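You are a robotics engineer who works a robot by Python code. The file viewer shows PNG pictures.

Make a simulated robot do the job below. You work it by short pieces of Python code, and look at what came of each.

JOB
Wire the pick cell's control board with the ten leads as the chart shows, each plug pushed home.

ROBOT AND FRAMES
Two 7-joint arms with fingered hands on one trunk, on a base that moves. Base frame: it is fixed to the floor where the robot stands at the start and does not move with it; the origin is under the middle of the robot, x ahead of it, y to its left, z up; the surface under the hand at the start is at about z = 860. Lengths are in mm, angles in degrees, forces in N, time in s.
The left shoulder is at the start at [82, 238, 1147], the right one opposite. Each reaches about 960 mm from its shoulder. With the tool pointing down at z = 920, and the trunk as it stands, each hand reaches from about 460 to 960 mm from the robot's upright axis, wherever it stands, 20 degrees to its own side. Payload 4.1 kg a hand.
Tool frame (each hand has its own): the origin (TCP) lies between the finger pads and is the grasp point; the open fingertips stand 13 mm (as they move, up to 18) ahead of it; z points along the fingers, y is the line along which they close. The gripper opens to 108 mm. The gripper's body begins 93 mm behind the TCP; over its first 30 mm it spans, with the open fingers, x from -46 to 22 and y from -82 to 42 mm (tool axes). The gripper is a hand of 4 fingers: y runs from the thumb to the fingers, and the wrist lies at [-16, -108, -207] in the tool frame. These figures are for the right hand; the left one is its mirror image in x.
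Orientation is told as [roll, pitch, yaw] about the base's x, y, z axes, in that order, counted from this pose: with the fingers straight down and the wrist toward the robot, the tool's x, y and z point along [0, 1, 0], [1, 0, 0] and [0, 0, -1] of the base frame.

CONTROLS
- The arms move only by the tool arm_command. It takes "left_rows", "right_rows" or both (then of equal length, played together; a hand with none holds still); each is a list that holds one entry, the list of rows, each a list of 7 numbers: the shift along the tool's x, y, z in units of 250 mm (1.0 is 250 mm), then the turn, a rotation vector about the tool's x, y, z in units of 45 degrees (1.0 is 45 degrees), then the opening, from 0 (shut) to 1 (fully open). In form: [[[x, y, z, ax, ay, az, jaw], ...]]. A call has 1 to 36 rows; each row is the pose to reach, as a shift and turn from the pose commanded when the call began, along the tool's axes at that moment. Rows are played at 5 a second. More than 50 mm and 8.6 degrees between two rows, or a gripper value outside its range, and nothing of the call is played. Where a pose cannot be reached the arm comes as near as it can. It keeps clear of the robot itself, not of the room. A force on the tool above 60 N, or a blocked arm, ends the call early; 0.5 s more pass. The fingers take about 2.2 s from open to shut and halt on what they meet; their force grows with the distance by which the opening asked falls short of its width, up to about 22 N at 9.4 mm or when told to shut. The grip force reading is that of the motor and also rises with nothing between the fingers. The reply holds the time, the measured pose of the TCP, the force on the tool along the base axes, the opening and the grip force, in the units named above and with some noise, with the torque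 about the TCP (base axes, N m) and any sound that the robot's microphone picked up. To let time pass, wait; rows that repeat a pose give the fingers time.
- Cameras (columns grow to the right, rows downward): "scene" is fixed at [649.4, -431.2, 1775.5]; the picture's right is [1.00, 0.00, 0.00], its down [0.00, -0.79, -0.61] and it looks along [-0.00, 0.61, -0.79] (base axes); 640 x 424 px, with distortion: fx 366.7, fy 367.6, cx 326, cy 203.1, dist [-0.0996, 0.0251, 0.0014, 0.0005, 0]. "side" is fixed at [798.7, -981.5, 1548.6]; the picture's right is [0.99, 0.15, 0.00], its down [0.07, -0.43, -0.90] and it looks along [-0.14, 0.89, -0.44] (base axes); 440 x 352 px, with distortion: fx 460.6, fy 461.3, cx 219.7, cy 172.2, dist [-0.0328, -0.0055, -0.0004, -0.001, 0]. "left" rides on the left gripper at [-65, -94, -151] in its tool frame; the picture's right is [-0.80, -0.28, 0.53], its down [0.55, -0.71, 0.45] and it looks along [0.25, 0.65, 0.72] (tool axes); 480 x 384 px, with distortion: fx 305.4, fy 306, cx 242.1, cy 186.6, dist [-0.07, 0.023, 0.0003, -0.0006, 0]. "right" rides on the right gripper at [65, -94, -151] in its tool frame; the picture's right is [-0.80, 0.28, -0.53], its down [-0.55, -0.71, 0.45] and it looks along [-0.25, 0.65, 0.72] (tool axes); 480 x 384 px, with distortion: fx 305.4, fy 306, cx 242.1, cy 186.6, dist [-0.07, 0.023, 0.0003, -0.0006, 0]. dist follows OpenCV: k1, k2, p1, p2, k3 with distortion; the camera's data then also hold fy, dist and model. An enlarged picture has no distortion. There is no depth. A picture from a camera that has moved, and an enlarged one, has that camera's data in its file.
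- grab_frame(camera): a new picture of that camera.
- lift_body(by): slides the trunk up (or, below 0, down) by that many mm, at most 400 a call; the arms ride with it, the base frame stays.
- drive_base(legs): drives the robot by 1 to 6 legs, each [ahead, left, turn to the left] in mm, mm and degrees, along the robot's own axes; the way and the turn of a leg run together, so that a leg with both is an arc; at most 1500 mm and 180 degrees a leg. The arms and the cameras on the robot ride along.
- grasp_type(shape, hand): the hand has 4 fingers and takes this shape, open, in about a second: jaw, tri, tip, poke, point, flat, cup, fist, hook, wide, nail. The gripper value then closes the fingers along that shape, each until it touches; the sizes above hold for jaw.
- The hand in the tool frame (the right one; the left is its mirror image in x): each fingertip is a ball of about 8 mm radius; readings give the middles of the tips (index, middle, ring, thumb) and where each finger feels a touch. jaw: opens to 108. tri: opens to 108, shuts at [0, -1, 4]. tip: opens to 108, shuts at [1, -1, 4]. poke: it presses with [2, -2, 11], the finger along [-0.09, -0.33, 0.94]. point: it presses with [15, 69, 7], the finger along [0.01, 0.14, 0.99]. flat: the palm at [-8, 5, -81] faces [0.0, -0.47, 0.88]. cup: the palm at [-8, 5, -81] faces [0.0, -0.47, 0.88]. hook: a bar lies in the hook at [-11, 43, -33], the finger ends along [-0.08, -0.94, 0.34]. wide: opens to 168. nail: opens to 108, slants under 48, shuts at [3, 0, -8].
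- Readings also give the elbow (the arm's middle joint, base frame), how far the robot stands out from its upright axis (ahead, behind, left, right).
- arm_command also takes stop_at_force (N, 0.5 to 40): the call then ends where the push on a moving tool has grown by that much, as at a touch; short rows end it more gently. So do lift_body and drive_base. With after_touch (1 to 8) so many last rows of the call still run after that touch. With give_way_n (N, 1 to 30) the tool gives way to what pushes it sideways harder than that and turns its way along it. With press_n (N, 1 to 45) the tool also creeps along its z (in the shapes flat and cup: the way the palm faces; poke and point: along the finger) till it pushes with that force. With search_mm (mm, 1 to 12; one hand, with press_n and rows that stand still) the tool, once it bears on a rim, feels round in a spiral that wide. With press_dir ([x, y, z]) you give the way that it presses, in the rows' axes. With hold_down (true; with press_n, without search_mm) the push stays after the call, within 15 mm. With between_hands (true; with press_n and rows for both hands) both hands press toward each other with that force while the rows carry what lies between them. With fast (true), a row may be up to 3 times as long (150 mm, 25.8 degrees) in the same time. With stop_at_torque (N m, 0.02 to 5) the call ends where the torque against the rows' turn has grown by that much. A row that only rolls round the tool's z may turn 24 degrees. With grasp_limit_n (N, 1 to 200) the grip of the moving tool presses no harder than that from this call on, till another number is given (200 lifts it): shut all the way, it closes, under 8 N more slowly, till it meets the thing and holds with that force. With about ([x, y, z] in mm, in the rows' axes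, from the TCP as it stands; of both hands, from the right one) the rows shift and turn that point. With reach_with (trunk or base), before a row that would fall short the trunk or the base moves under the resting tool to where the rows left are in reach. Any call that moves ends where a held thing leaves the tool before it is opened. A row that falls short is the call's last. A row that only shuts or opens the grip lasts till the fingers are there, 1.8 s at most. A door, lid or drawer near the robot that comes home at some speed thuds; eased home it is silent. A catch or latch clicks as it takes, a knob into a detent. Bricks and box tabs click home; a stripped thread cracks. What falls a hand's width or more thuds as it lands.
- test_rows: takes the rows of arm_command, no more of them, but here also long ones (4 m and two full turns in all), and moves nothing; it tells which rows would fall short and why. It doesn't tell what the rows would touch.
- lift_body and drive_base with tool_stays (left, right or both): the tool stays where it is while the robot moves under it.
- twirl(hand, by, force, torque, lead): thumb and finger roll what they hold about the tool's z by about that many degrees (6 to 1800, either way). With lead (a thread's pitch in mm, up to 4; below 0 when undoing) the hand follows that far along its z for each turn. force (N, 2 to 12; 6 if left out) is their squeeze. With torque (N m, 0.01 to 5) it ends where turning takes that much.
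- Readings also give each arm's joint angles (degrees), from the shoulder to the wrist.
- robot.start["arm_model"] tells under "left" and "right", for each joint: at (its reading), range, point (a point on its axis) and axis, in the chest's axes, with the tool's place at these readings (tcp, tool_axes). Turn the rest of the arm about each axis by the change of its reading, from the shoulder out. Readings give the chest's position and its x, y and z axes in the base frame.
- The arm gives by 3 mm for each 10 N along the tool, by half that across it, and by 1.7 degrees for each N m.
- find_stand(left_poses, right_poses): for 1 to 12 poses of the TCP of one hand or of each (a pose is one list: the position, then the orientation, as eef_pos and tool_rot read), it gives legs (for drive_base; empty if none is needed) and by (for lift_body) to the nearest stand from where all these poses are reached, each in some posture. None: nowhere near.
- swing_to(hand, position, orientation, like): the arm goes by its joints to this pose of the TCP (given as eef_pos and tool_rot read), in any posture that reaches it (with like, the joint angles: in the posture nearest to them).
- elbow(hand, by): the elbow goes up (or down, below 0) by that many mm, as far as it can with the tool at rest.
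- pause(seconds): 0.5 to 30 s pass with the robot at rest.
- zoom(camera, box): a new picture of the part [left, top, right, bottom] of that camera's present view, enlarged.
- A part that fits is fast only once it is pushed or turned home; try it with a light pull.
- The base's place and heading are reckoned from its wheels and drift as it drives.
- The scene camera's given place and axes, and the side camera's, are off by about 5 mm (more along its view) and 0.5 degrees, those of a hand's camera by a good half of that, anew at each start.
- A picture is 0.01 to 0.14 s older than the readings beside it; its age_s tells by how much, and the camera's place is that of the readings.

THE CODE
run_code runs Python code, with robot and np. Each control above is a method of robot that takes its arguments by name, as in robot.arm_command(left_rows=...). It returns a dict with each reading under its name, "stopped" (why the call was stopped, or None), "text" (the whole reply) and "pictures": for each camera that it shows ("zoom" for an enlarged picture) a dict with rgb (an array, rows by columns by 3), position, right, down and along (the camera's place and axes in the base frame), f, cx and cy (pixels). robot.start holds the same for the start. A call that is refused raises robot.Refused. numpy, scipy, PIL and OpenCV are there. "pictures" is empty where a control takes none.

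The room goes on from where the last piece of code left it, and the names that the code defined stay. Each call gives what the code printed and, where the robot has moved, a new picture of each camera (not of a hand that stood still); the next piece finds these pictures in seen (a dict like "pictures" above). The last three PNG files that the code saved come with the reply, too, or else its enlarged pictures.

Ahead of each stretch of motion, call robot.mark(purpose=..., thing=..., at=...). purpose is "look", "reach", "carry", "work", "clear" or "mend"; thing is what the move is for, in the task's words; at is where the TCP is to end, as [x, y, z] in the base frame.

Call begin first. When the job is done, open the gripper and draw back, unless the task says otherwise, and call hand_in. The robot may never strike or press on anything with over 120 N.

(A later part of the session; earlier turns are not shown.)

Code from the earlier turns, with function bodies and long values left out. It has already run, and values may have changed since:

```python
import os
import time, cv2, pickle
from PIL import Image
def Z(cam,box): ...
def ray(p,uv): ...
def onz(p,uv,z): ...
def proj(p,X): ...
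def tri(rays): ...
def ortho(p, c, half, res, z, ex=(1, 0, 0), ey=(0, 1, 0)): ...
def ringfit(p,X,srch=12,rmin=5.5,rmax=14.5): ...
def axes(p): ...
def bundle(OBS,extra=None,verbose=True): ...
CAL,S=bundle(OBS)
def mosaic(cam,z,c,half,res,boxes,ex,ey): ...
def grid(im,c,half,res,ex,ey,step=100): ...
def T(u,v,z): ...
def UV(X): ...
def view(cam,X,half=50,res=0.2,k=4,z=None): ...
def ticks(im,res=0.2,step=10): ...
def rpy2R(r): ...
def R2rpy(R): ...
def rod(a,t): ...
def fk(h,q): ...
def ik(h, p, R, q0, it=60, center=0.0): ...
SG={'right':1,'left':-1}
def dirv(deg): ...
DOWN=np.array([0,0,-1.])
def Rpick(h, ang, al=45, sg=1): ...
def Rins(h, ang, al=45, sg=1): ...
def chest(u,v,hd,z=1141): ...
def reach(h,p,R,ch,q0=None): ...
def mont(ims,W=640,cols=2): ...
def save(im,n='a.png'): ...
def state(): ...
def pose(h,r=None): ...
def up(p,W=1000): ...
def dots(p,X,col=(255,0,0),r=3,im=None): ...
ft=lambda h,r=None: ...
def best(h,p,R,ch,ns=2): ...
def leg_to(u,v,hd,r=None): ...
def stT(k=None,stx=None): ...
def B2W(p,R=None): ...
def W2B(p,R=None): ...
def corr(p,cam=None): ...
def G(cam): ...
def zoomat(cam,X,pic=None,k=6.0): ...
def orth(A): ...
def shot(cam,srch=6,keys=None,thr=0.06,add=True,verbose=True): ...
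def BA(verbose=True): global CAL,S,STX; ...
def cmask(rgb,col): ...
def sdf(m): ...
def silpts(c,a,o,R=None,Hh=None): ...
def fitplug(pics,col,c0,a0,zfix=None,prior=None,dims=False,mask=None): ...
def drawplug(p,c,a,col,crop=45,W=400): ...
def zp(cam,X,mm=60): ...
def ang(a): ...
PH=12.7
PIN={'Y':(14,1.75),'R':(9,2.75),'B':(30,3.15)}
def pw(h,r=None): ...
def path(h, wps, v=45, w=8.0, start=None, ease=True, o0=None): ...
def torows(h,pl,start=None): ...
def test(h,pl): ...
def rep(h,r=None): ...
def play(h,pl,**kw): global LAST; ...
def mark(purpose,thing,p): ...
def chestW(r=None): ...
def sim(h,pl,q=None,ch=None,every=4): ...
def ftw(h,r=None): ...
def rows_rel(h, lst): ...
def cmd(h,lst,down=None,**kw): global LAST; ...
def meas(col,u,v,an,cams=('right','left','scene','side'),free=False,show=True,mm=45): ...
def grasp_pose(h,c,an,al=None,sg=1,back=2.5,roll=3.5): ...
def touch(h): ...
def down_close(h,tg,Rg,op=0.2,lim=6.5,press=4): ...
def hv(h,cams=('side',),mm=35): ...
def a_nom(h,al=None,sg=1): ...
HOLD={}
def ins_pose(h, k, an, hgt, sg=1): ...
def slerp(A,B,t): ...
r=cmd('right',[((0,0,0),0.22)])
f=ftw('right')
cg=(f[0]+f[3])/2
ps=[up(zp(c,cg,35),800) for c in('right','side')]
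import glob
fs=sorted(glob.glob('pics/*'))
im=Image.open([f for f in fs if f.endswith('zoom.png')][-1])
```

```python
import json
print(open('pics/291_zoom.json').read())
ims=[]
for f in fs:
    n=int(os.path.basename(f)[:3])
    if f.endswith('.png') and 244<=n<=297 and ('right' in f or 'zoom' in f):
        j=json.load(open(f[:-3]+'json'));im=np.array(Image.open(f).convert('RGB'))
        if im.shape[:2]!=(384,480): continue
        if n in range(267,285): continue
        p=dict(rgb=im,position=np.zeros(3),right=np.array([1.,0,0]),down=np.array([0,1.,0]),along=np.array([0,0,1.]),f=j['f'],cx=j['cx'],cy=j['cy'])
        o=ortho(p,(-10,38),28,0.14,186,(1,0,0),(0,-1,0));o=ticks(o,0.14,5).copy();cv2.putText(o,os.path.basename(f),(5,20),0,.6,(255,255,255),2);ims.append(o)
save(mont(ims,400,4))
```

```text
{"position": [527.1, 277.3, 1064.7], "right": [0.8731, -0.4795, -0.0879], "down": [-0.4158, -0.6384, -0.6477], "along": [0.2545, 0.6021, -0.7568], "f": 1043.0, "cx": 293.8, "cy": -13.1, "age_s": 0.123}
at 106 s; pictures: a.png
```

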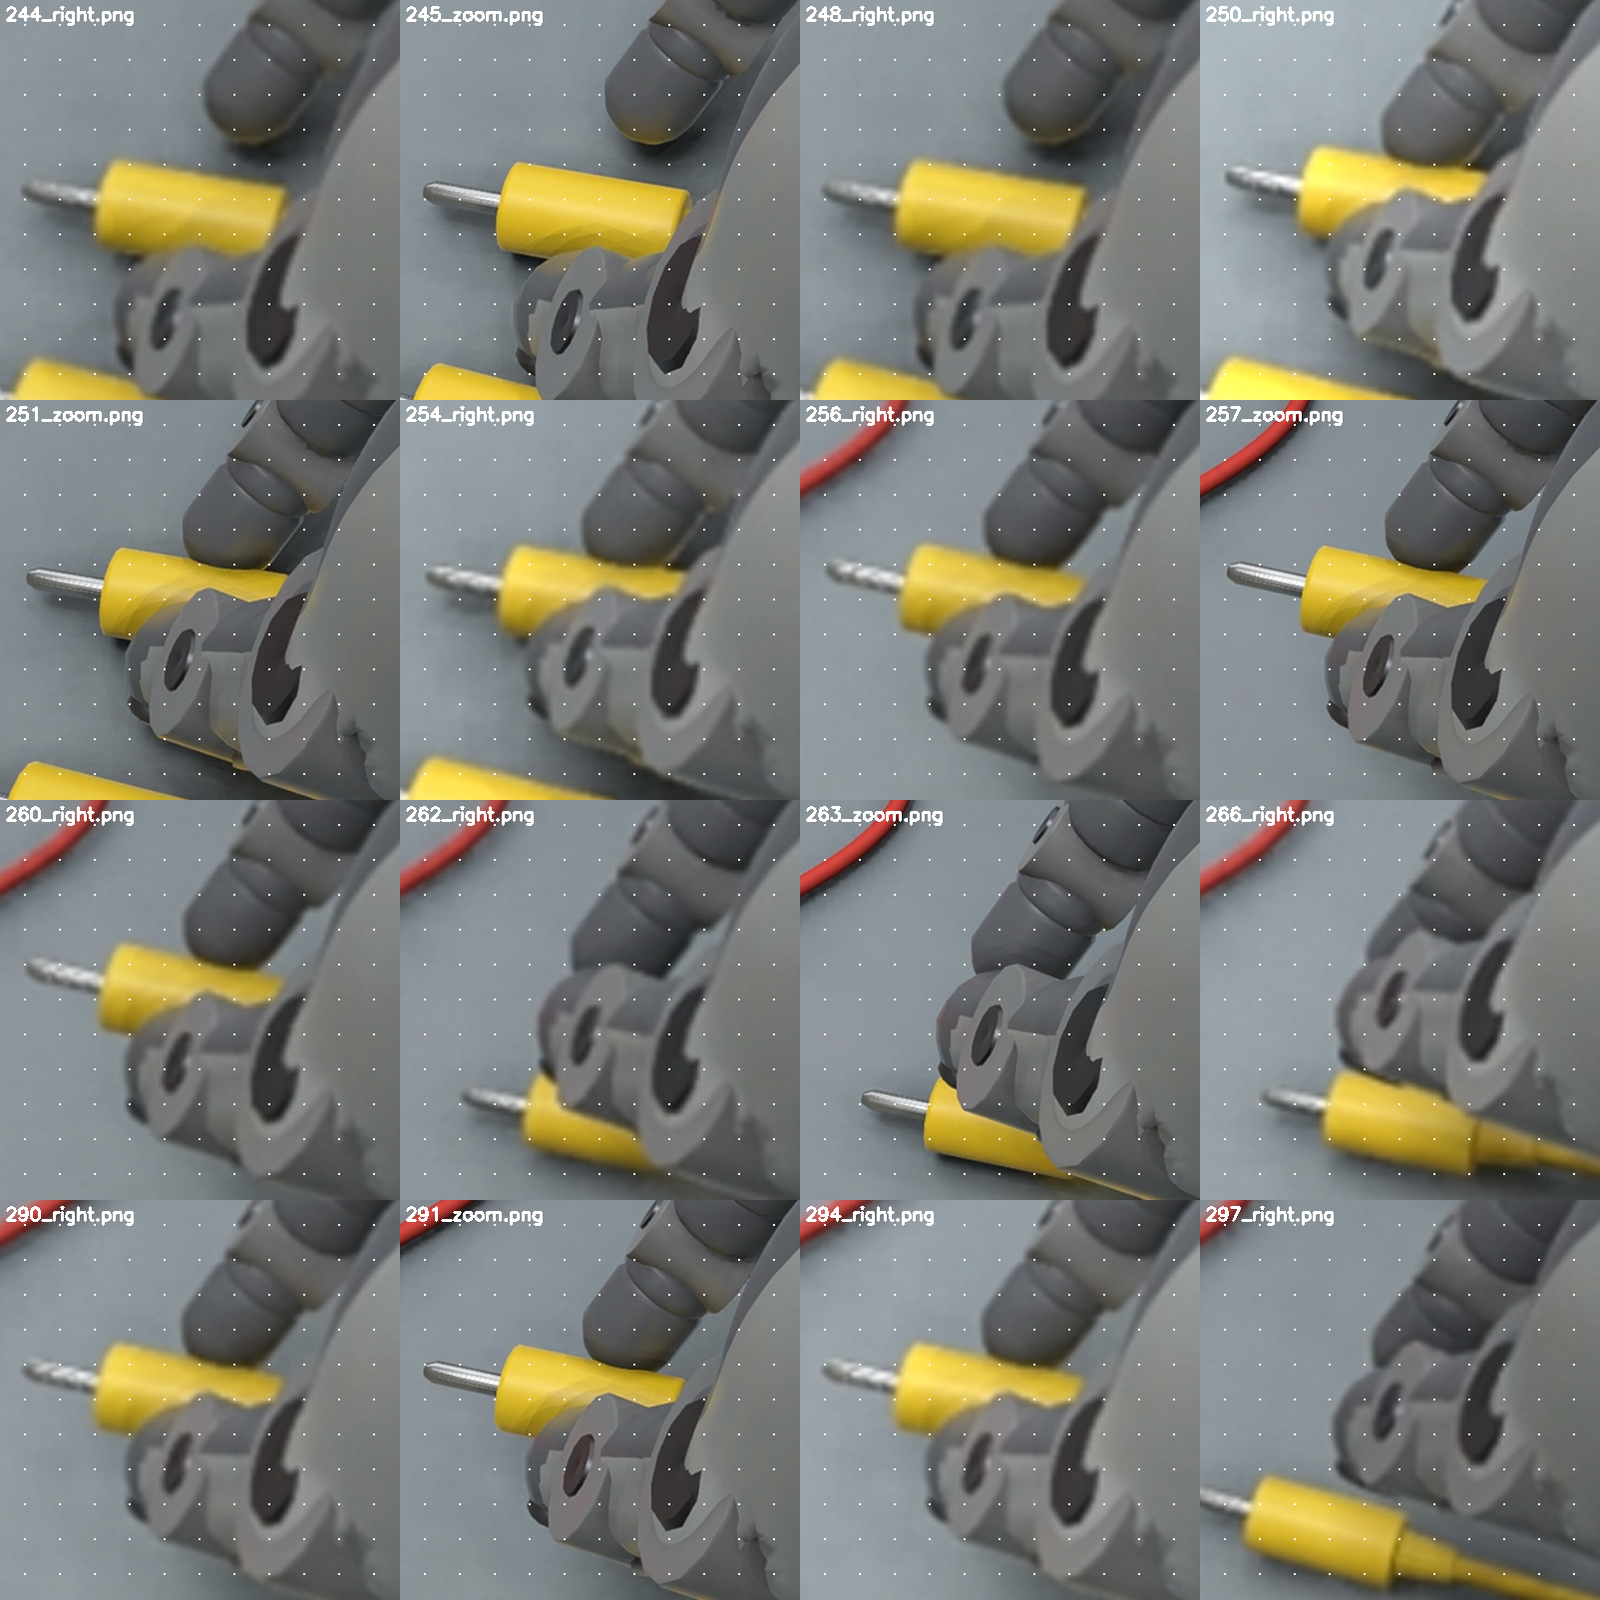

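```python
c1,a1=meas('Y',649,143,114,cams=('right','side'),show=False)
c2,a2=meas('Y',615,126,112,cams=('right','side'),show=False)
f=ftw('right');cg=(f[0]+f[3])/2
Hn=[up(zp('right',cg+pw('right')[1]@np.array([0,-8,0]),50),900),up(zp('side',cg,35),900)]
save(dots(Hn[0],f[[0,3]]),'a.png');save(dots(Hn[1],f[[0,3]]),'b.png')
```

```text
plug [649.71 143.61 866.41] ang 117.3 az 0.00 {'right': np.float64(0.46), 'side': np.float64(0.67)}
plug [614.66 124.72 866.92] ang 112.0 az -0.00 {'right': np.float64(0.96), 'side': np.float64(0.67)}
at 111 s; pictures: a.png, b.png
```

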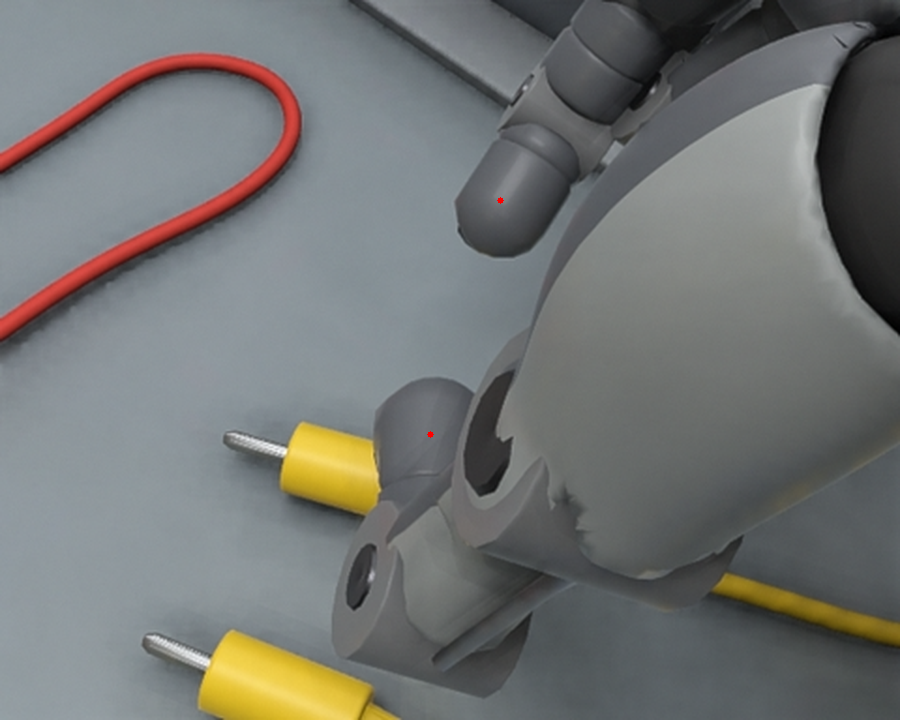

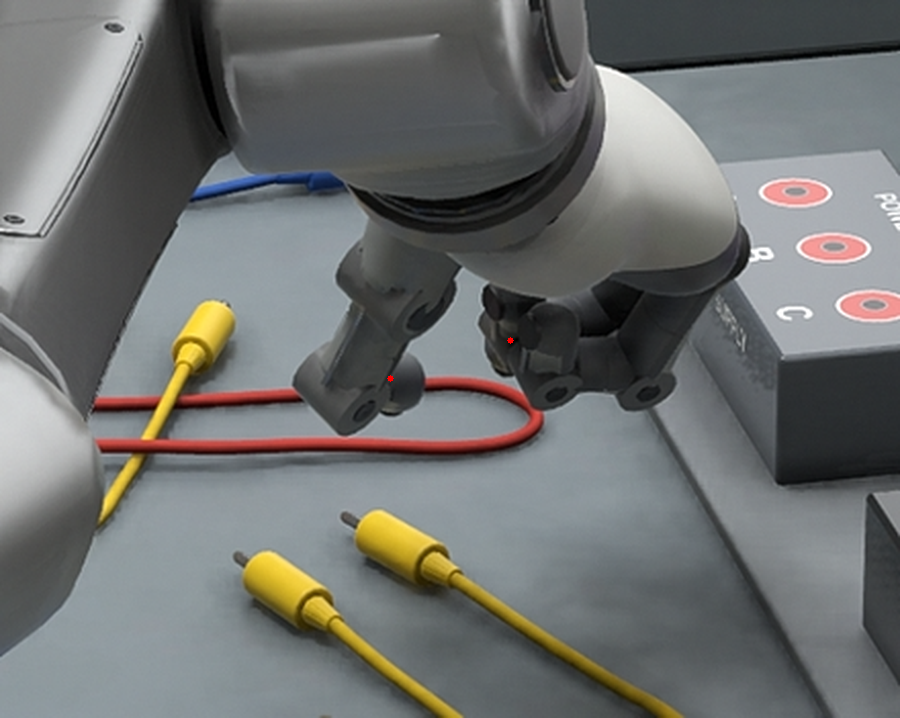

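```python
p0,Rs=pw('right')
def onx(p,uv,x):
    o,d=ray(p,uv);o=Rs.T@(o-p0);d=Rs.T@d;return o+d*(x-o[0])/d[0]
for x in(3,5,7,9): print('thIP+',onx(Hn[0],(361,577),x))
for x in(-8,-10,-12,-14): print('thIP-',onx(Hn[1],(364,411),x))
for x in(8,10,12): print('idxDIP+',onx(Hn[0],(519,91),x))
print('ringPIP',onx(Hn[1],(650,390),-41),'ringDIP',onx(Hn[1],(556,390),-36))
X,e=tri([ray(Hn[0],(424,425)),ray(Hn[1],(403,383))]);print('thumb ball',Rs.T@(X-p0),e)
X,e=tri([ray(Hn[0],(498,215)),ray(Hn[1],(505,350))]);print('idx ball',Rs.T@(X-p0),e)
save(np.zeros((8,8,3),np.uint8))
```

```text
thIP+ [  3.   -43.14 -10.54]
thIP+ [  5.   -44.95 -15.41]
thIP+ [  7.   -46.76 -20.29]
thIP+ [  9.   -48.57 -25.16]
thIP- [ -8.   -35.32 -10.53]
thIP- [-10.   -37.95 -14.08]
thIP- [-12.   -40.57 -17.63]
thIP- [-14.   -43.2  -21.18]
idxDIP+ [  8.    35.   -15.18]
idxDIP+ [ 10.    30.12 -20.33]
idxDIP+ [ 12.    25.24 -25.48]
ringPIP [-41.    25.78 -38.26] ringDIP [-36.    -4.24 -43.26]
thumb ball [ -0.51 -17.5   -5.77] [1.17, 1.17]
idx ball [ 0.54 18.32 -6.42] [0.21, 0.21]
at 111 s; pictures: a.png
```

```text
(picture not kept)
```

```python
AL=60
PC={'right':np.array([0.8,-0.3,-6.2]),'left':np.array([-0.8,-0.3,-6.2])}
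tg,Rg=grasp_pose('right',c2,a2,roll=1.0,back=2.0);print(UV(tg))
mark('reach','yellow lead, first plug',tg)
r=play('right',path('right',[(tg+[0,0,24],Rg,0.19),(tg+[0,0,13],Rg,0.19)],v=20,w=6))
e=tg-pw('right')[0];print('err',UV(e),r['right_fingertips'])
r=cmd('right',[((e[0],e[1],e[2]*.4),.19),((e[0],e[1],e[2]*.7),.19)]+[((e[0],e[1],e[2]*.9),.19)]*4,down=DOWN,press_n=3);touch('right')
print('err',UV(tg-pw('right')[0]))
ps=hv('right')
```

```text
[614.69 125.17 863.13]
right t=113.1 uvz=[613.74 124.1  874.7 ] F=[ 0.7 -0.1  0.3] open=21.0 ff=0.0 q=[47, 47, -66, 125, 45, -48, 66] stop=None | right joints allow a turn about the tool's z of: [120.0, -30.0]
err [  0.95   1.07 -11.57] [[2.2, 18.1, -8.2], [-9.4, -5.4, -50.6], [-27.2, -8.0, -60.0], [-0.4, -19.4, -9.5]]
right t=114.8 uvz=[616.58 125.89 865.6 ] F=[-0.6 -1.   4.1] open=20.3 ff=0.1 q=[46, 46, -67, 124, 44, -48, 66] stop=None | left_mean force: [-0.18, 0.19, -0.4] ; right_mean force: [-0.21, -1.22, 4.63] ; right_touch: [[-3.0, 36.4, -14.2], -, -, -] ; right joints allow a turn about the tool's z of: [120.0, -30.0]
tips [2.2, 18.1, -8.2] [-0.4, -19.4, -9.5] touch [[-3.0, 36.4, -14.2], None, None, None]
err [-1.89 -0.72 -2.47]
at 116 s; pictures: scene, right, side, h.png
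```

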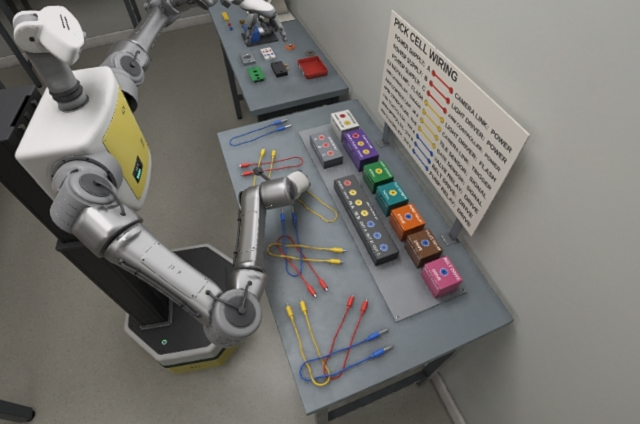

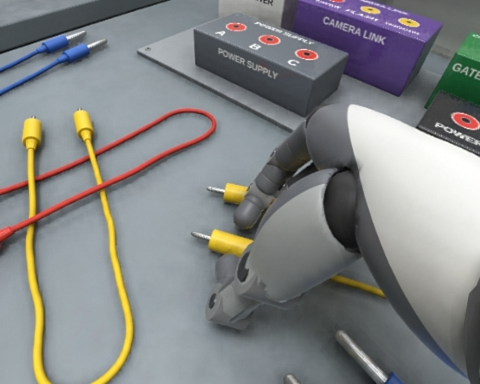

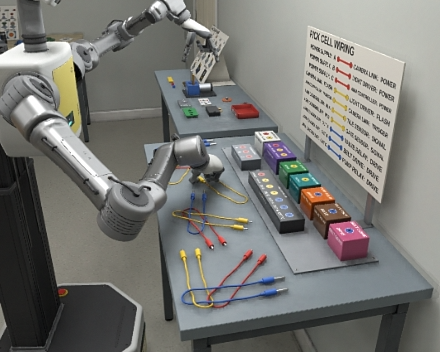

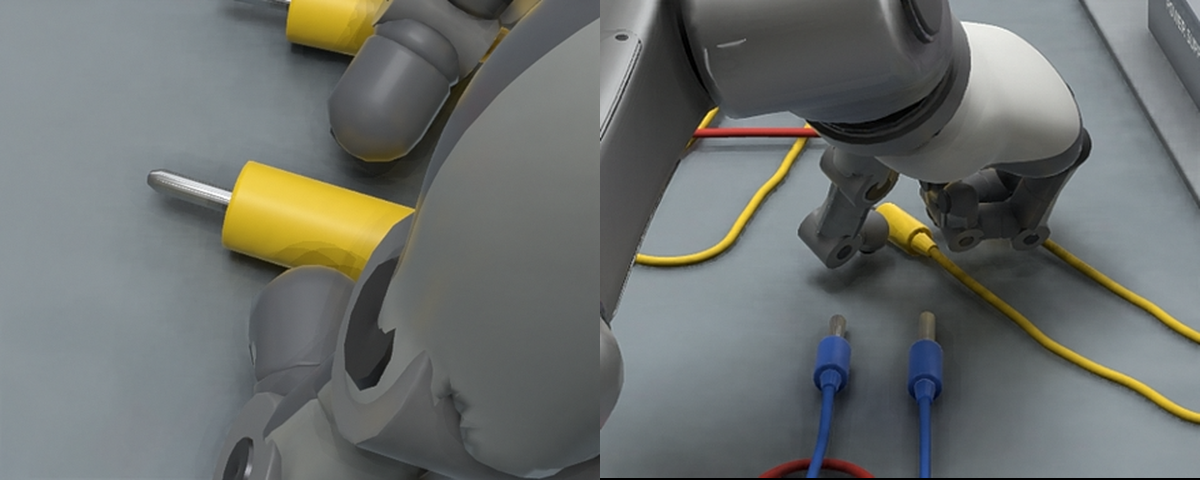

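```python
y=pw('right')[1][:,1].copy();y[2]=0;y/=np.linalg.norm(y)
r=cmd('right',[(-y*3+[0,0,.5],.19),(-y*5.5,.19),(-y*5.5+[0,0,-1],.19),(-y*5.5+[0,0,-2],.19),(-y*5.5+[0,0,-2],.19)],down=DOWN,press_n=3);touch('right')
print('err',UV(tg-pw('right')[0]))
ps=hv('right')
```

```text
right t=119.5 uvz=[609.76 122.96 862.5 ] F=[-0.3 -0.2  3. ] open=20.8 ff=0.1 q=[45, 47, -67, 124, 44, -48, 66] stop=None | right_touch: [[-2.8, 13.4, -0.5], -, -, [-4.3, -13.0, -0.1]] ; right joints allow a turn about the tool's z of: [120.0, -30.0]
tips [2.2, 18.1, -8.2] [-0.4, -19.4, -9.5] touch [[-2.8, 13.4, -0.5], None, None, [-4.3, -13.0, -0.1]]
err [4.93 2.21 0.63]
at 121 s; pictures: scene, right, side, h.png
```

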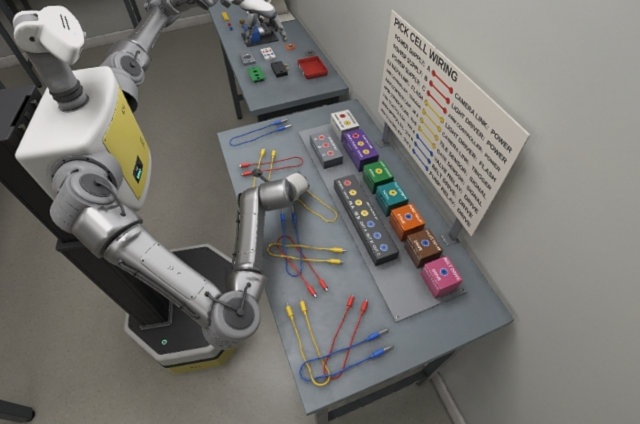

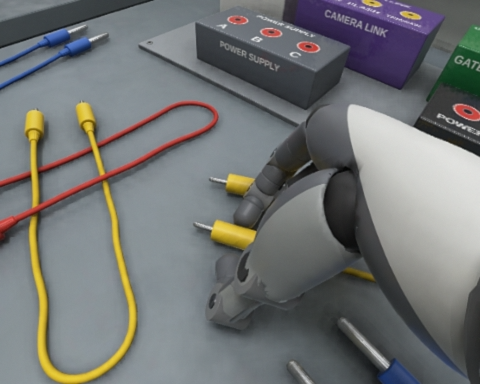

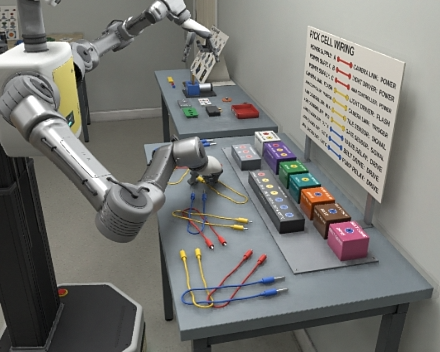

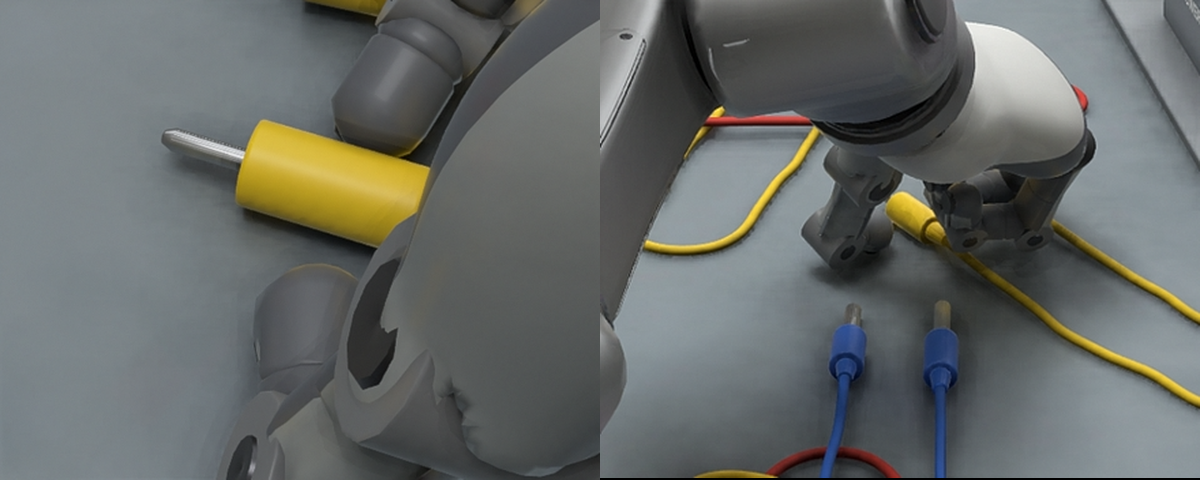

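```python
r=cmd('right',[((0,0,0),0.0)],down=DOWN,press_n=3,grasp_limit_n=5);touch('right')
def crop(h):
    p=Z(h,[170,185,310,297] if h=='right' else [174,185,314,297]);return p['rgb']
ims=[crop('right')]
mark('carry','yellow lead, first plug',pw('right')[0]+[0,0,14])
r=cmd('right',[((0,0,z),0.0) for z in(4,10,14)]);touch('right');ims.append(crop('right'))
r=robot.pause(seconds=2);LAST=r;rep('right');touch('right');ims.append(crop('right'))
save(mont(ims,560,3),'h.png')
```

```text
right t=123.9 uvz=[610.24 123.1  862.3 ] F=[ 0.6 -0.1  2.1] open=9.8 ff=3.0 q=[45, 47, -67, 124, 44, -48, 66] stop=None | right_touch: [[0.2, 7.3, -4.7], -, -, [1.1, -6.4, -7.7]] ; right joints allow a turn about the tool's z of: [120.0, -30.0]
tips [3.3, 11.8, -8.9] [1.8, -13.2, -9.2] touch [[0.2, 7.3, -4.7], None, None, [1.1, -6.4, -7.7]]
right t=125.3 uvz=[609.96 124.6  873.  ] F=[ 0.1 -0.1 -0.4] open=9.8 ff=3.1 q=[46, 47, -66, 126, 45, -49, 66] stop=None | right_touch: [[1.9, 7.1, -6.7], -, -, [0.5, -6.1, -7.0]] ; right joints allow a turn about the tool's z of: [110.0, -30.0]
tips [3.3, 11.8, -8.9] [0.8, -13.3, -8.7] touch [[1.9, 7.1, -6.7], None, None, [0.5, -6.1, -7.0]]
right t=127.8 uvz=[610.15 124.53 872.9 ] F=[-1.  -0.4 -0.3] open=8.0 ff=2.5 q=[46, 47, -66, 125, 45, -49, 66] stop=None | left_mean force: [-0.05, -0.02, 0.07] ; right_mean force: [0.0, 0.16, 0.01] ; right_touch: [[1.0, 7.3, -5.9], -, -, [0.5, -5.8, -6.9]]
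tips [3.3, 11.8, -8.9] [1.2, -13.0, -8.2] touch [[1.0, 7.3, -5.9], None, None, [0.5, -5.8, -6.9]]
at 128 s; pictures: scene, right, side, h.png
```

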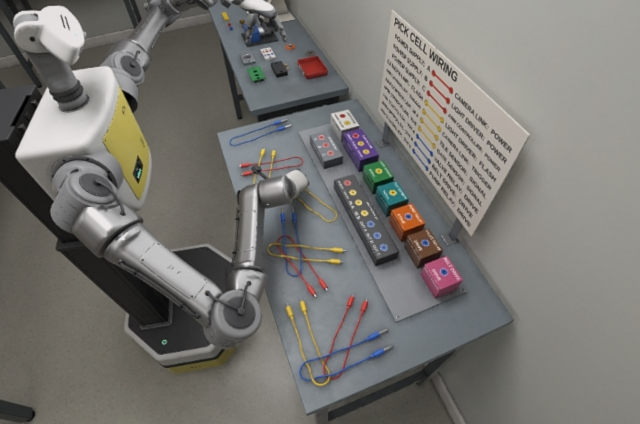

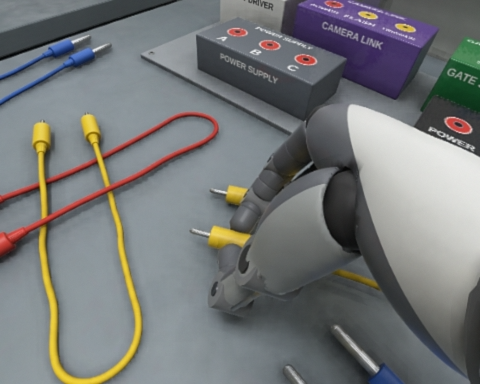

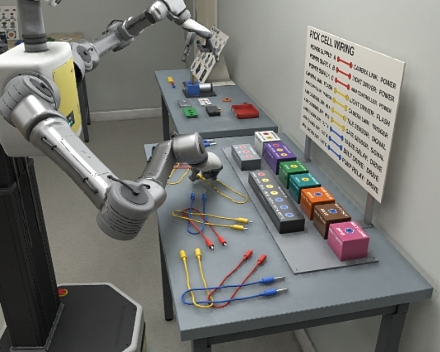

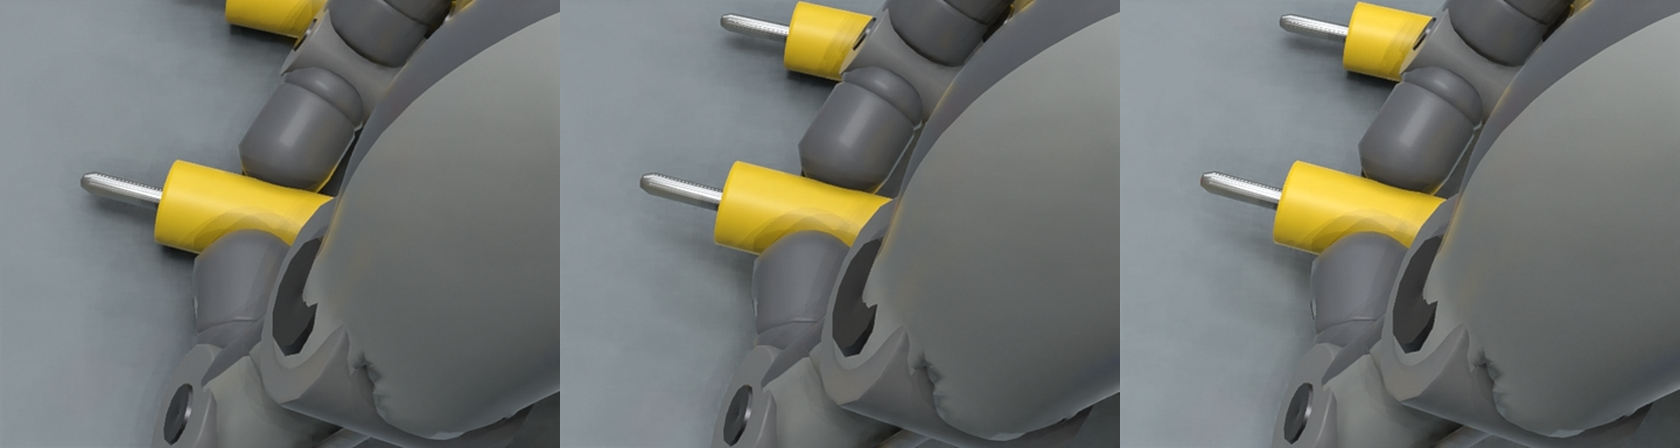

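```python
r=cmd('right',[((0,0,z),0.0) for z in(3,6,6)]);touch('right');ims=[crop('right')]
if r.get('right_touch'):
    r=cmd('right',[((0,0,z),0.0) for z in(1,2,2,2)],grasp_limit_n=10);touch('right');ims.append(crop('right'))
    r=robot.pause(seconds=1.5);LAST=r;rep('right');touch('right');ims.append(crop('right'))
save(mont(ims,560,3),'h.png')
```

```text
right t=131.3 uvz=[609.69 122.24 879.4 ] F=[0.5 0.6 0. ] open=9.6 ff=2.6 q=[46, 48, -66, 126, 45, -49, 66] stop=None | right_touch: [[0.9, 6.2, -6.2], -, -, [1.4, -6.1, -7.5]] ; right joints allow a turn about the tool's z of: [110.0, -30.0]
tips [3.3, 11.8, -8.9] [0.6, -13.0, -9.4] touch [[0.9, 6.2, -6.2], None, None, [1.4, -6.1, -7.5]]
right t=133.0 uvz=[611.48 123.26 882.6 ] F=[-0.1  0.2  0.4] open=9.1 ff=5.1 q=[47, 48, -66, 126, 45, -49, 66] stop=None | left_mean force: [0.04, 0.13, -0.14] ; right_mean force: [0.16, -0.03, -0.14] ; right_touch: [[2.5, 6.7, -6.3], -, -, [1.1, -5.6, -6.9]] ; right joints allow a turn about the tool's z of: [110.0, -30.0]
tips [3.3, 11.8, -8.9] [1.9, -13.1, -9.5] touch [[2.5, 6.7, -6.3], None, None, [1.1, -5.6, -6.9]]
right t=134.9 uvz=[611.48 123.26 882.5 ] F=[-0.1 -0.7 -0.7] open=7.0 ff=4.5 q=[47, 48, -66, 126, 45, -49, 66] stop=None | left_mean force: [-0.08, 0.09, -0.09] ; right_mean force: [0.02, -0.16, 0.09] ; right_touch: [[1.5, 5.6, -6.6], -, -, [1.5, -5.7, -7.2]]
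tips [2.7, 12.6, -6.3] [1.9, -13.1, -9.5] touch [[1.5, 5.6, -6.6], None, None, [1.5, -5.7, -7.2]]
at 135 s; pictures: scene, right, side, h.png
```

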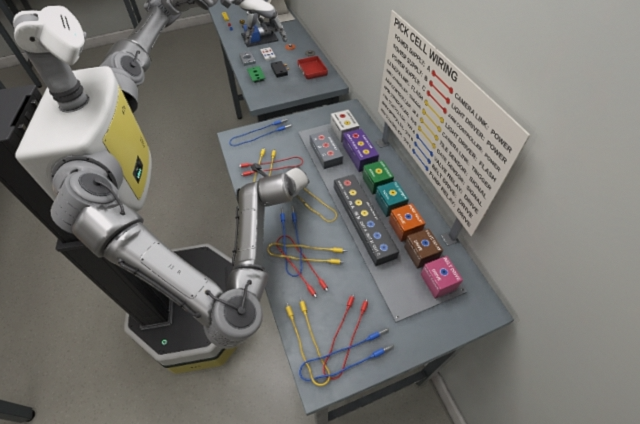

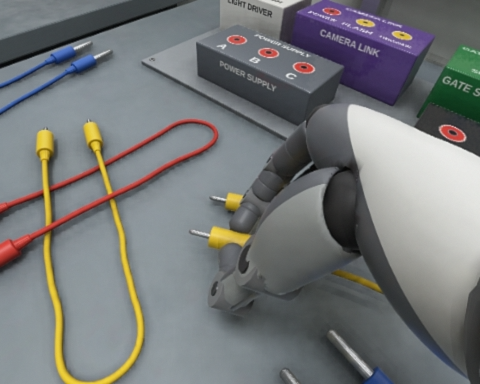

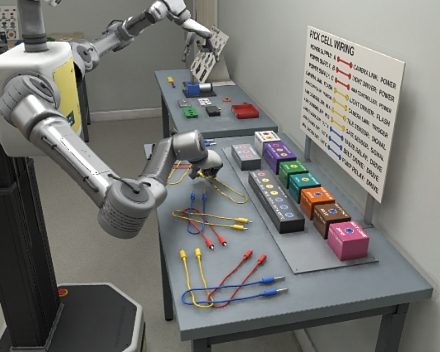

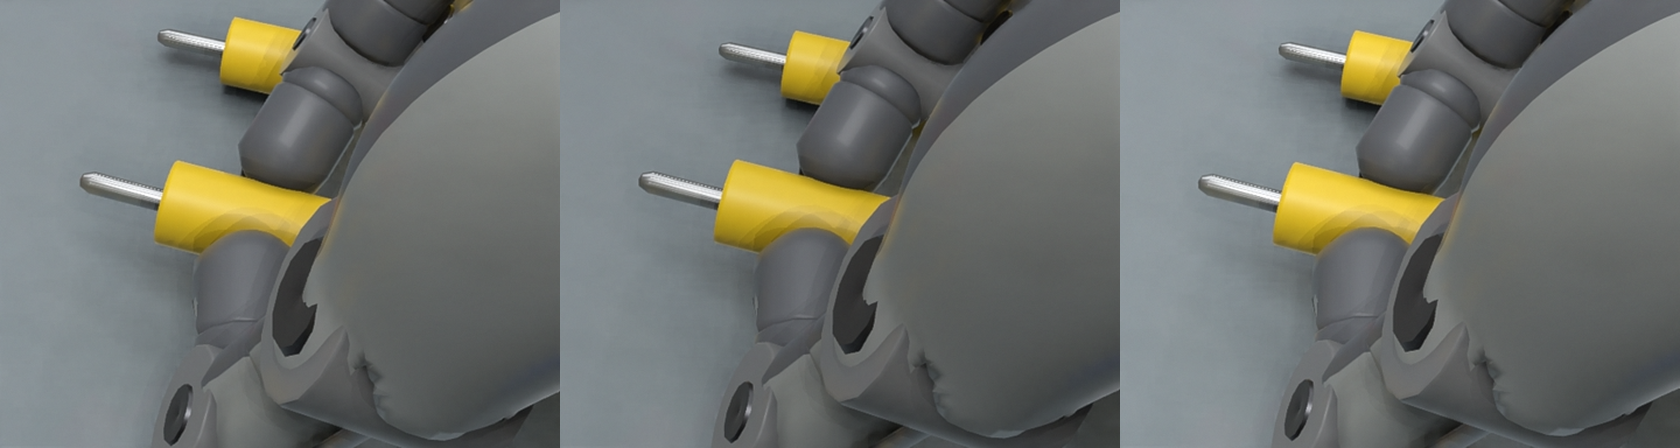

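```python
HOLD['right']=dict(col='Y',a=a_nom('right'),c=np.array([0.6,0.3,-5.5])+2.0*a_nom('right'))
ph,Ri=ins_pose('right','AC_T',-30,14);p0,Rs=pw('right')
mid=p0+(ph-p0)*0.45;mid[2]=ph[2]+25
pl=path('right',[(p0+[0,0,35]+(ph-p0)*[.08,.08,0],slerp(Rs,Ri,.08)),(mid,slerp(Rs,Ri,.5)),(ph+[0,0,16]+(p0-ph)*[.05,.05,0],slerp(Rs,Ri,.95)),(ph,Ri)],v=30,w=7)
print(len(pl),test('right',pl).split('\n')[0])
mark('carry','yellow lead to ARM CONTROLLER: TRIGGER',ph)
r=play('right',pl);touch('right');print('err',UV(ph-pw('right')[0]))
ps=hv('right',('scene','side'),40)
```

```text
16 every row is in reach
right t=141.2 uvz=[795.59   0.64 945.9 ] F=[ 0.2  0.  -0.1] open=8.3 ff=4.2 q=[64, 48, -86, 111, -5, -54, 25] stop=None | right_touch: [[1.6, 6.5, -6.1], -, -, [0.6, -6.3, -6.4]] ; right joints allow a turn about the tool's z of: [180.0, -250.0]
tips [2.8, 10.6, -7.5] [1.9, -13.1, -9.5] touch [[1.6, 6.5, -6.1], None, None, [0.6, -6.3, -6.4]]
err [ 2.97 -1.02  0.76]
at 143 s; pictures: scene, right, side, h.png
```

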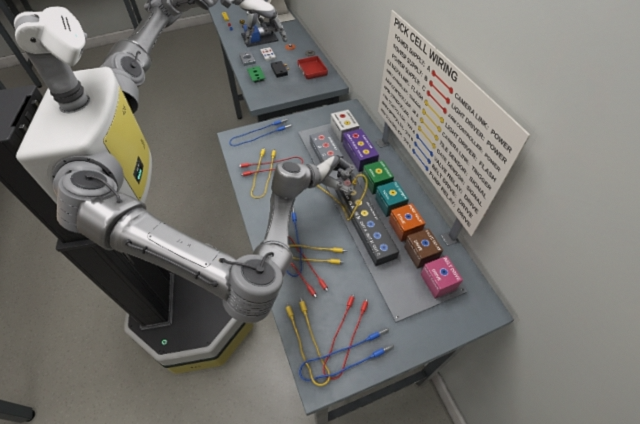

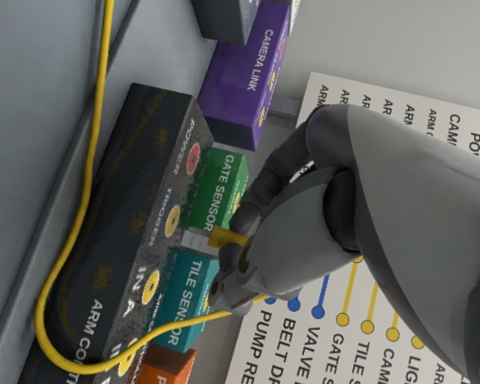

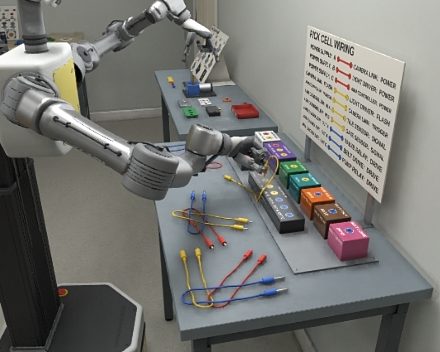

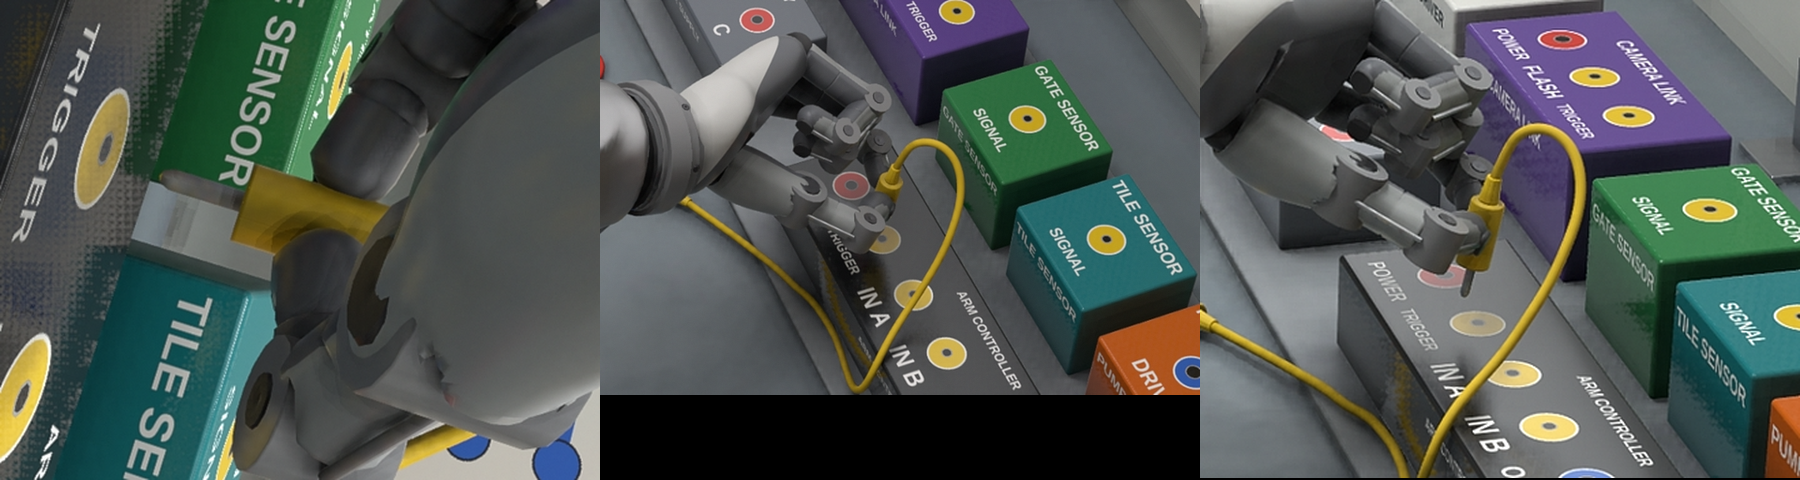

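```python
def fit_held(h,ps,show=True,init=None):
    Hd=HOLD[h];p0,Rs=pw(h);col=Hd['col']
    c0,a0=init or (p0+Rs@Hd['c'],Rs@Hd['a']);pin=p0+Rs@np.array([0.6*SG[h],0.3,-5.5])
    def prior(c,a):
        d=c-pin;return np.r_[(d-a*(d@a))*0.25,((d@a)-2)*0.1]
    c,a,q,_=fitplug(ps,col,c0,a0,prior=prior)
    at=Rs.T@a;print('held c',Rs.T@(c-p0),'al %.1f'%np.degrees(np.arctan2(abs(at[0]),at[2])),'ay %.1f'%np.degrees(np.arcsin(at[1])),'tilt uv',np.degrees(UV(a)[:2]),dict(zip([p['cam'] for p in ps],np.round(q,2).tolist())))
    if show: save(mont([drawplug(p,c,a,col,40,500) for p in ps],500,len(ps)),'m.png')
    return c,a
c,a=fit_held('right',ps);tip=c+a*(PH+14);print('tip-socket',UV(tip-S['AC_T']))
c_,a_=fit_held('right',ps[:1],False);print('tip-socket',UV(c_+a_*(PH+14)-S['AC_T']))
for p in ps:
    Y,f,t=ringfit(p,S['AC_T'],srch=6);print(p['cam'],UV(Y-S['AC_T']),round(f,3))
```

```text
held c [ 1.27 -1.52 -1.88] al 70.0 ay -4.6 tilt uv [-10.65   0.89] {'right': 0.48, 'scene': 0.42, 'side': 0.67}
tip-socket [-6.41 -1.54 13.3 ]
held c [ 7.3  -2.28 -0.11] al 6.7 ay 28.4 tilt uv [53.79  0.3 ] {'right': 0.67}
tip-socket [21.97 -1.75 24.22]
right [2.01 0.22 0.  ] 0.061
scene [ 2.37 -3.15  0.  ] 2.355
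side [-0.1 -0.2  0. ] 0.127
at 143 s; pictures: m.png
```

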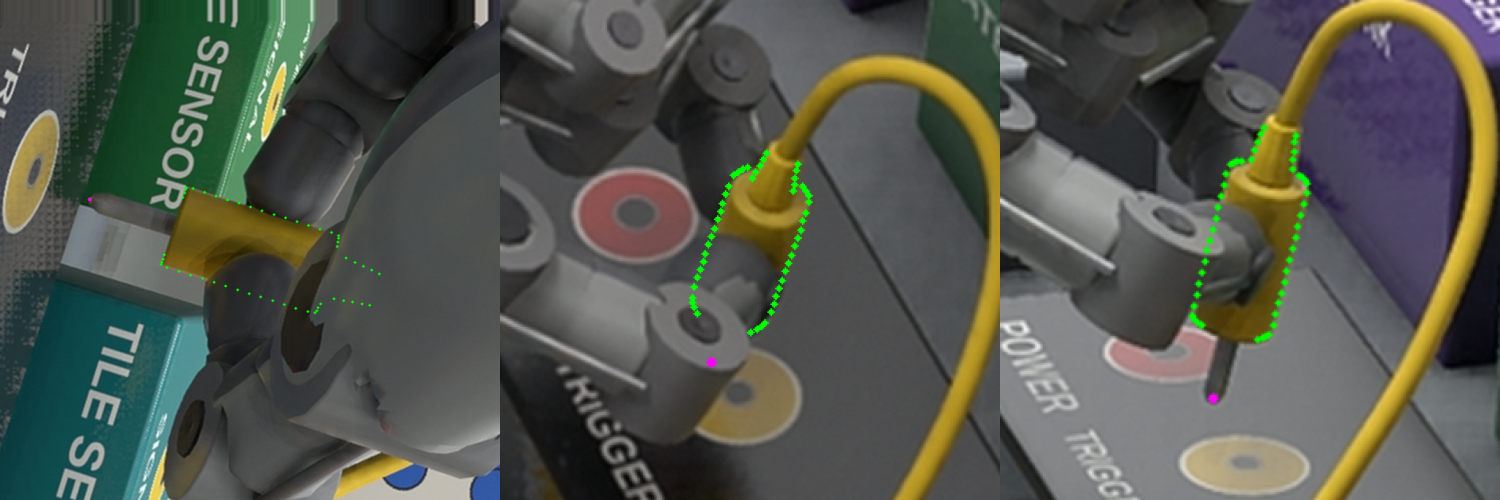

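```python
def sethold(h,c,a):
    p0,Rs=pw(h);HOLD[h]['c']=Rs.T@(c-p0);HOLD[h]['a']=Rs.T@a
def align_pose(h,k,hgt,frac=1.0,off=(0,0,0)):
    Hd=HOLD[h];p0,R=pw(h);aw=R@Hd['a'];ax=np.cross(aw,DOWN);s=np.linalg.norm(ax)
    if s>1e-6: R=rod(ax/s,frac*np.arctan2(s,aw@DOWN))@R
    return S[k]+[0,0,hgt]+np.array(off)-R@(Hd['c']+Hd['a']*(PH+PIN[Hd['col']][0])),R
def tipw(h):
    Hd=HOLD[h];p0,R=pw(h);return p0+R@(Hd['c']+Hd['a']*(PH+PIN[Hd['col']][0]))
sethold('right',c,a)
pa,Ra=align_pose('right','AC_T',4)
mark('carry','yellow lead to ARM CONTROLLER: TRIGGER',pa)
r=play('right',path('right',[(pa+[0,0,4],Ra),(pa,Ra)],v=6,w=4));touch('right');print('tip by model',UV(tipw('right')-S['AC_T']))
cg=tipw('right')+[0,0,18]
ps=[zp(cm,cg,35) for cm in('right','scene','side')]
c,a=fit_held('right',ps);tip=c+a*(PH+14);print('tip-socket',UV(tip-S['AC_T']))
```

```text
right t=144.9 uvz=[798.64   1.6  938.5 ] F=[-0.6 -0.3  0.3] open=7.2 ff=4.7 q=[57, 46, -84, 106, -23, -54, 29] stop=None | right_touch: [[1.5, 5.9, -6.0], -, -, [1.4, -6.6, -6.1]] ; right joints allow a turn about the tool's z of: [170.0, -250.0]
tips [2.8, 10.6, -7.5] [1.9, -13.1, -9.5] touch [[1.5, 5.9, -6.0], None, None, [1.4, -6.6, -6.1]]
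tip by model [ 1.53 -0.95  4.95]
held c [ 2.5  -2.59 -2.9 ] al 70.3 ay -5.4 tilt uv [-0.96 -0.48] {'right': 0.48, 'scene': 0.58, 'side': 0.65}
tip-socket [-0.47 -1.4   4.08]
at 147 s; pictures: scene, right, side, m.png
```

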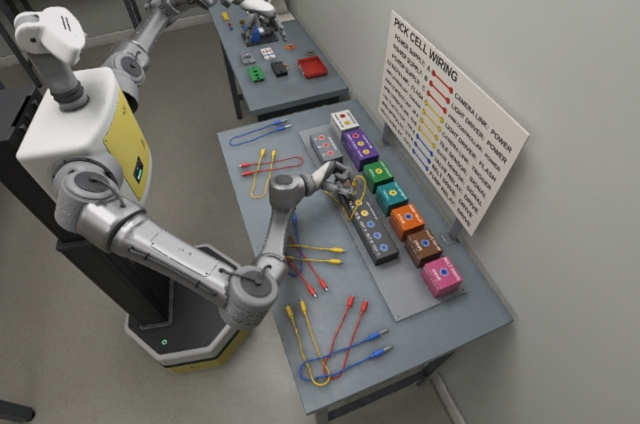

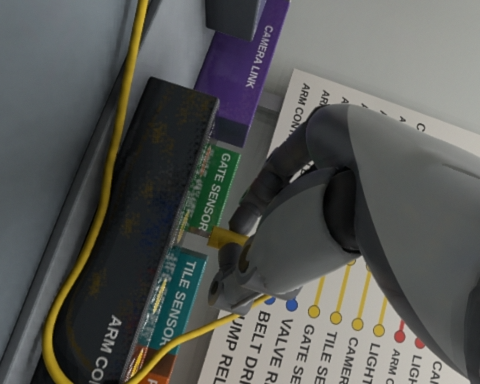

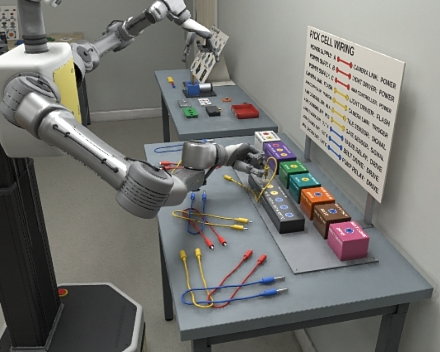

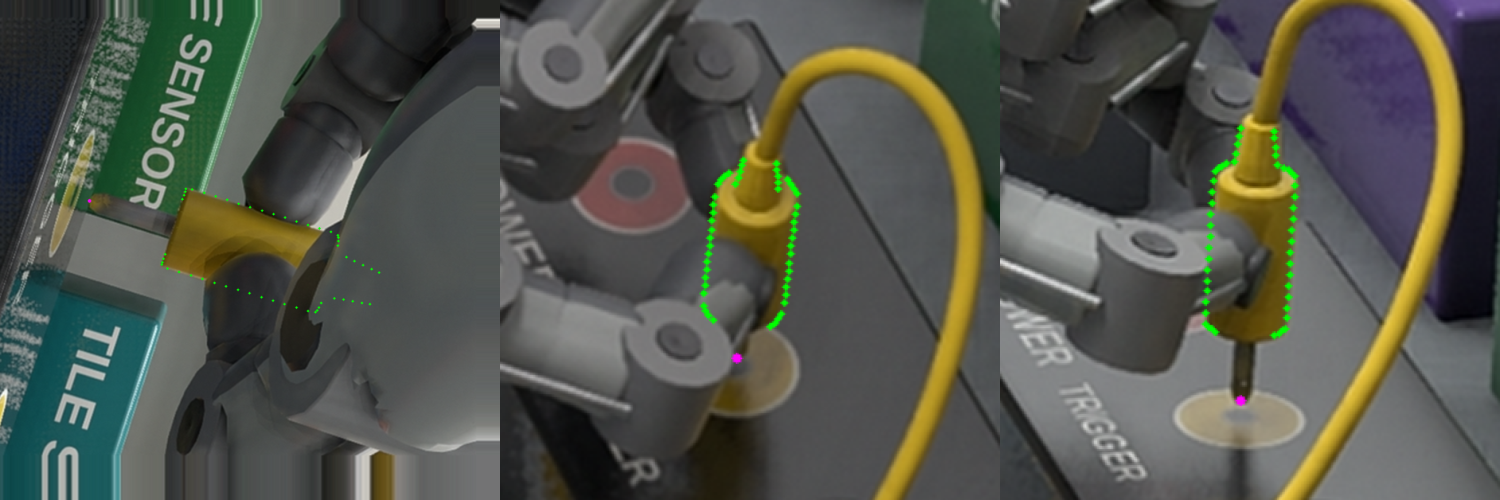

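```python
sethold('right',c,a)
mark('work','yellow plug into ARM CONTROLLER: TRIGGER',pw('right')[0]-[0,0,18])
e=S['AC_T']+[0,0,1.5]-tipw('right')
r=cmd('right',[(e*[1,1,.5],0),(e,0)]);print('tip',UV(tipw('right')-S['AC_T']))
r=cmd('right',[((0,0,0),0)]*8,down=DOWN,press_n=4);touch('right');print('tip',UV(tipw('right')-S['AC_T']))
cg=S['AC_T']+[0,0,16]
ps=[zp(cm,cg,35) for cm in('right','scene','side')]
c,a=fit_held('right',ps);tip=c+a*(PH+14);print('tip-socket',UV(tip-S['AC_T']))
```

```text
right t=147.9 uvz=[799.57   3.17 935.6 ] F=[ 0.2  0.7 -0.6] open=8.0 ff=4.8 q=[57, 45, -84, 106, -23, -54, 29] stop=None | right_touch: [[2.1, 6.2, -6.0], -, -, [1.3, -6.6, -6.2]] ; right joints allow a turn about the tool's z of: [170.0, -250.0]
tip [0.46 0.17 1.18]
right t=150.2 uvz=[800.43   2.62 929.2 ] F=[-0.2 -1.9  2.7] open=6.8 ff=10.1 q=[56, 45, -84, 105, -24, -54, 29] stop=None | left_mean force: [0.0, 0.2, 0.04] ; right_mean force: [-0.19, -0.54, 1.39] ; right_touch: [[-1.0, 6.6, -2.7], -, -, [2.7, -6.6, -2.2]] ; right joints allow a turn about the tool's z of: [170.0, -250.0]
tips [2.8, 10.6, -7.5] [1.9, -13.1, -9.5] touch [[-1.0, 6.6, -2.7], None, None, [2.7, -6.6, -2.2]]
tip [ 1.29 -0.42 -5.22]
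held c [-0.8  -2.44 -3.22] al 74.2 ay -5.8 tilt uv [-4.55  1.01] {'right': 0.4, 'scene': 0.62, 'side': 0.54}
tip-socket [ 0.33 -0.19 -1.93]
at 152 s; pictures: scene, right, side, m.png
```

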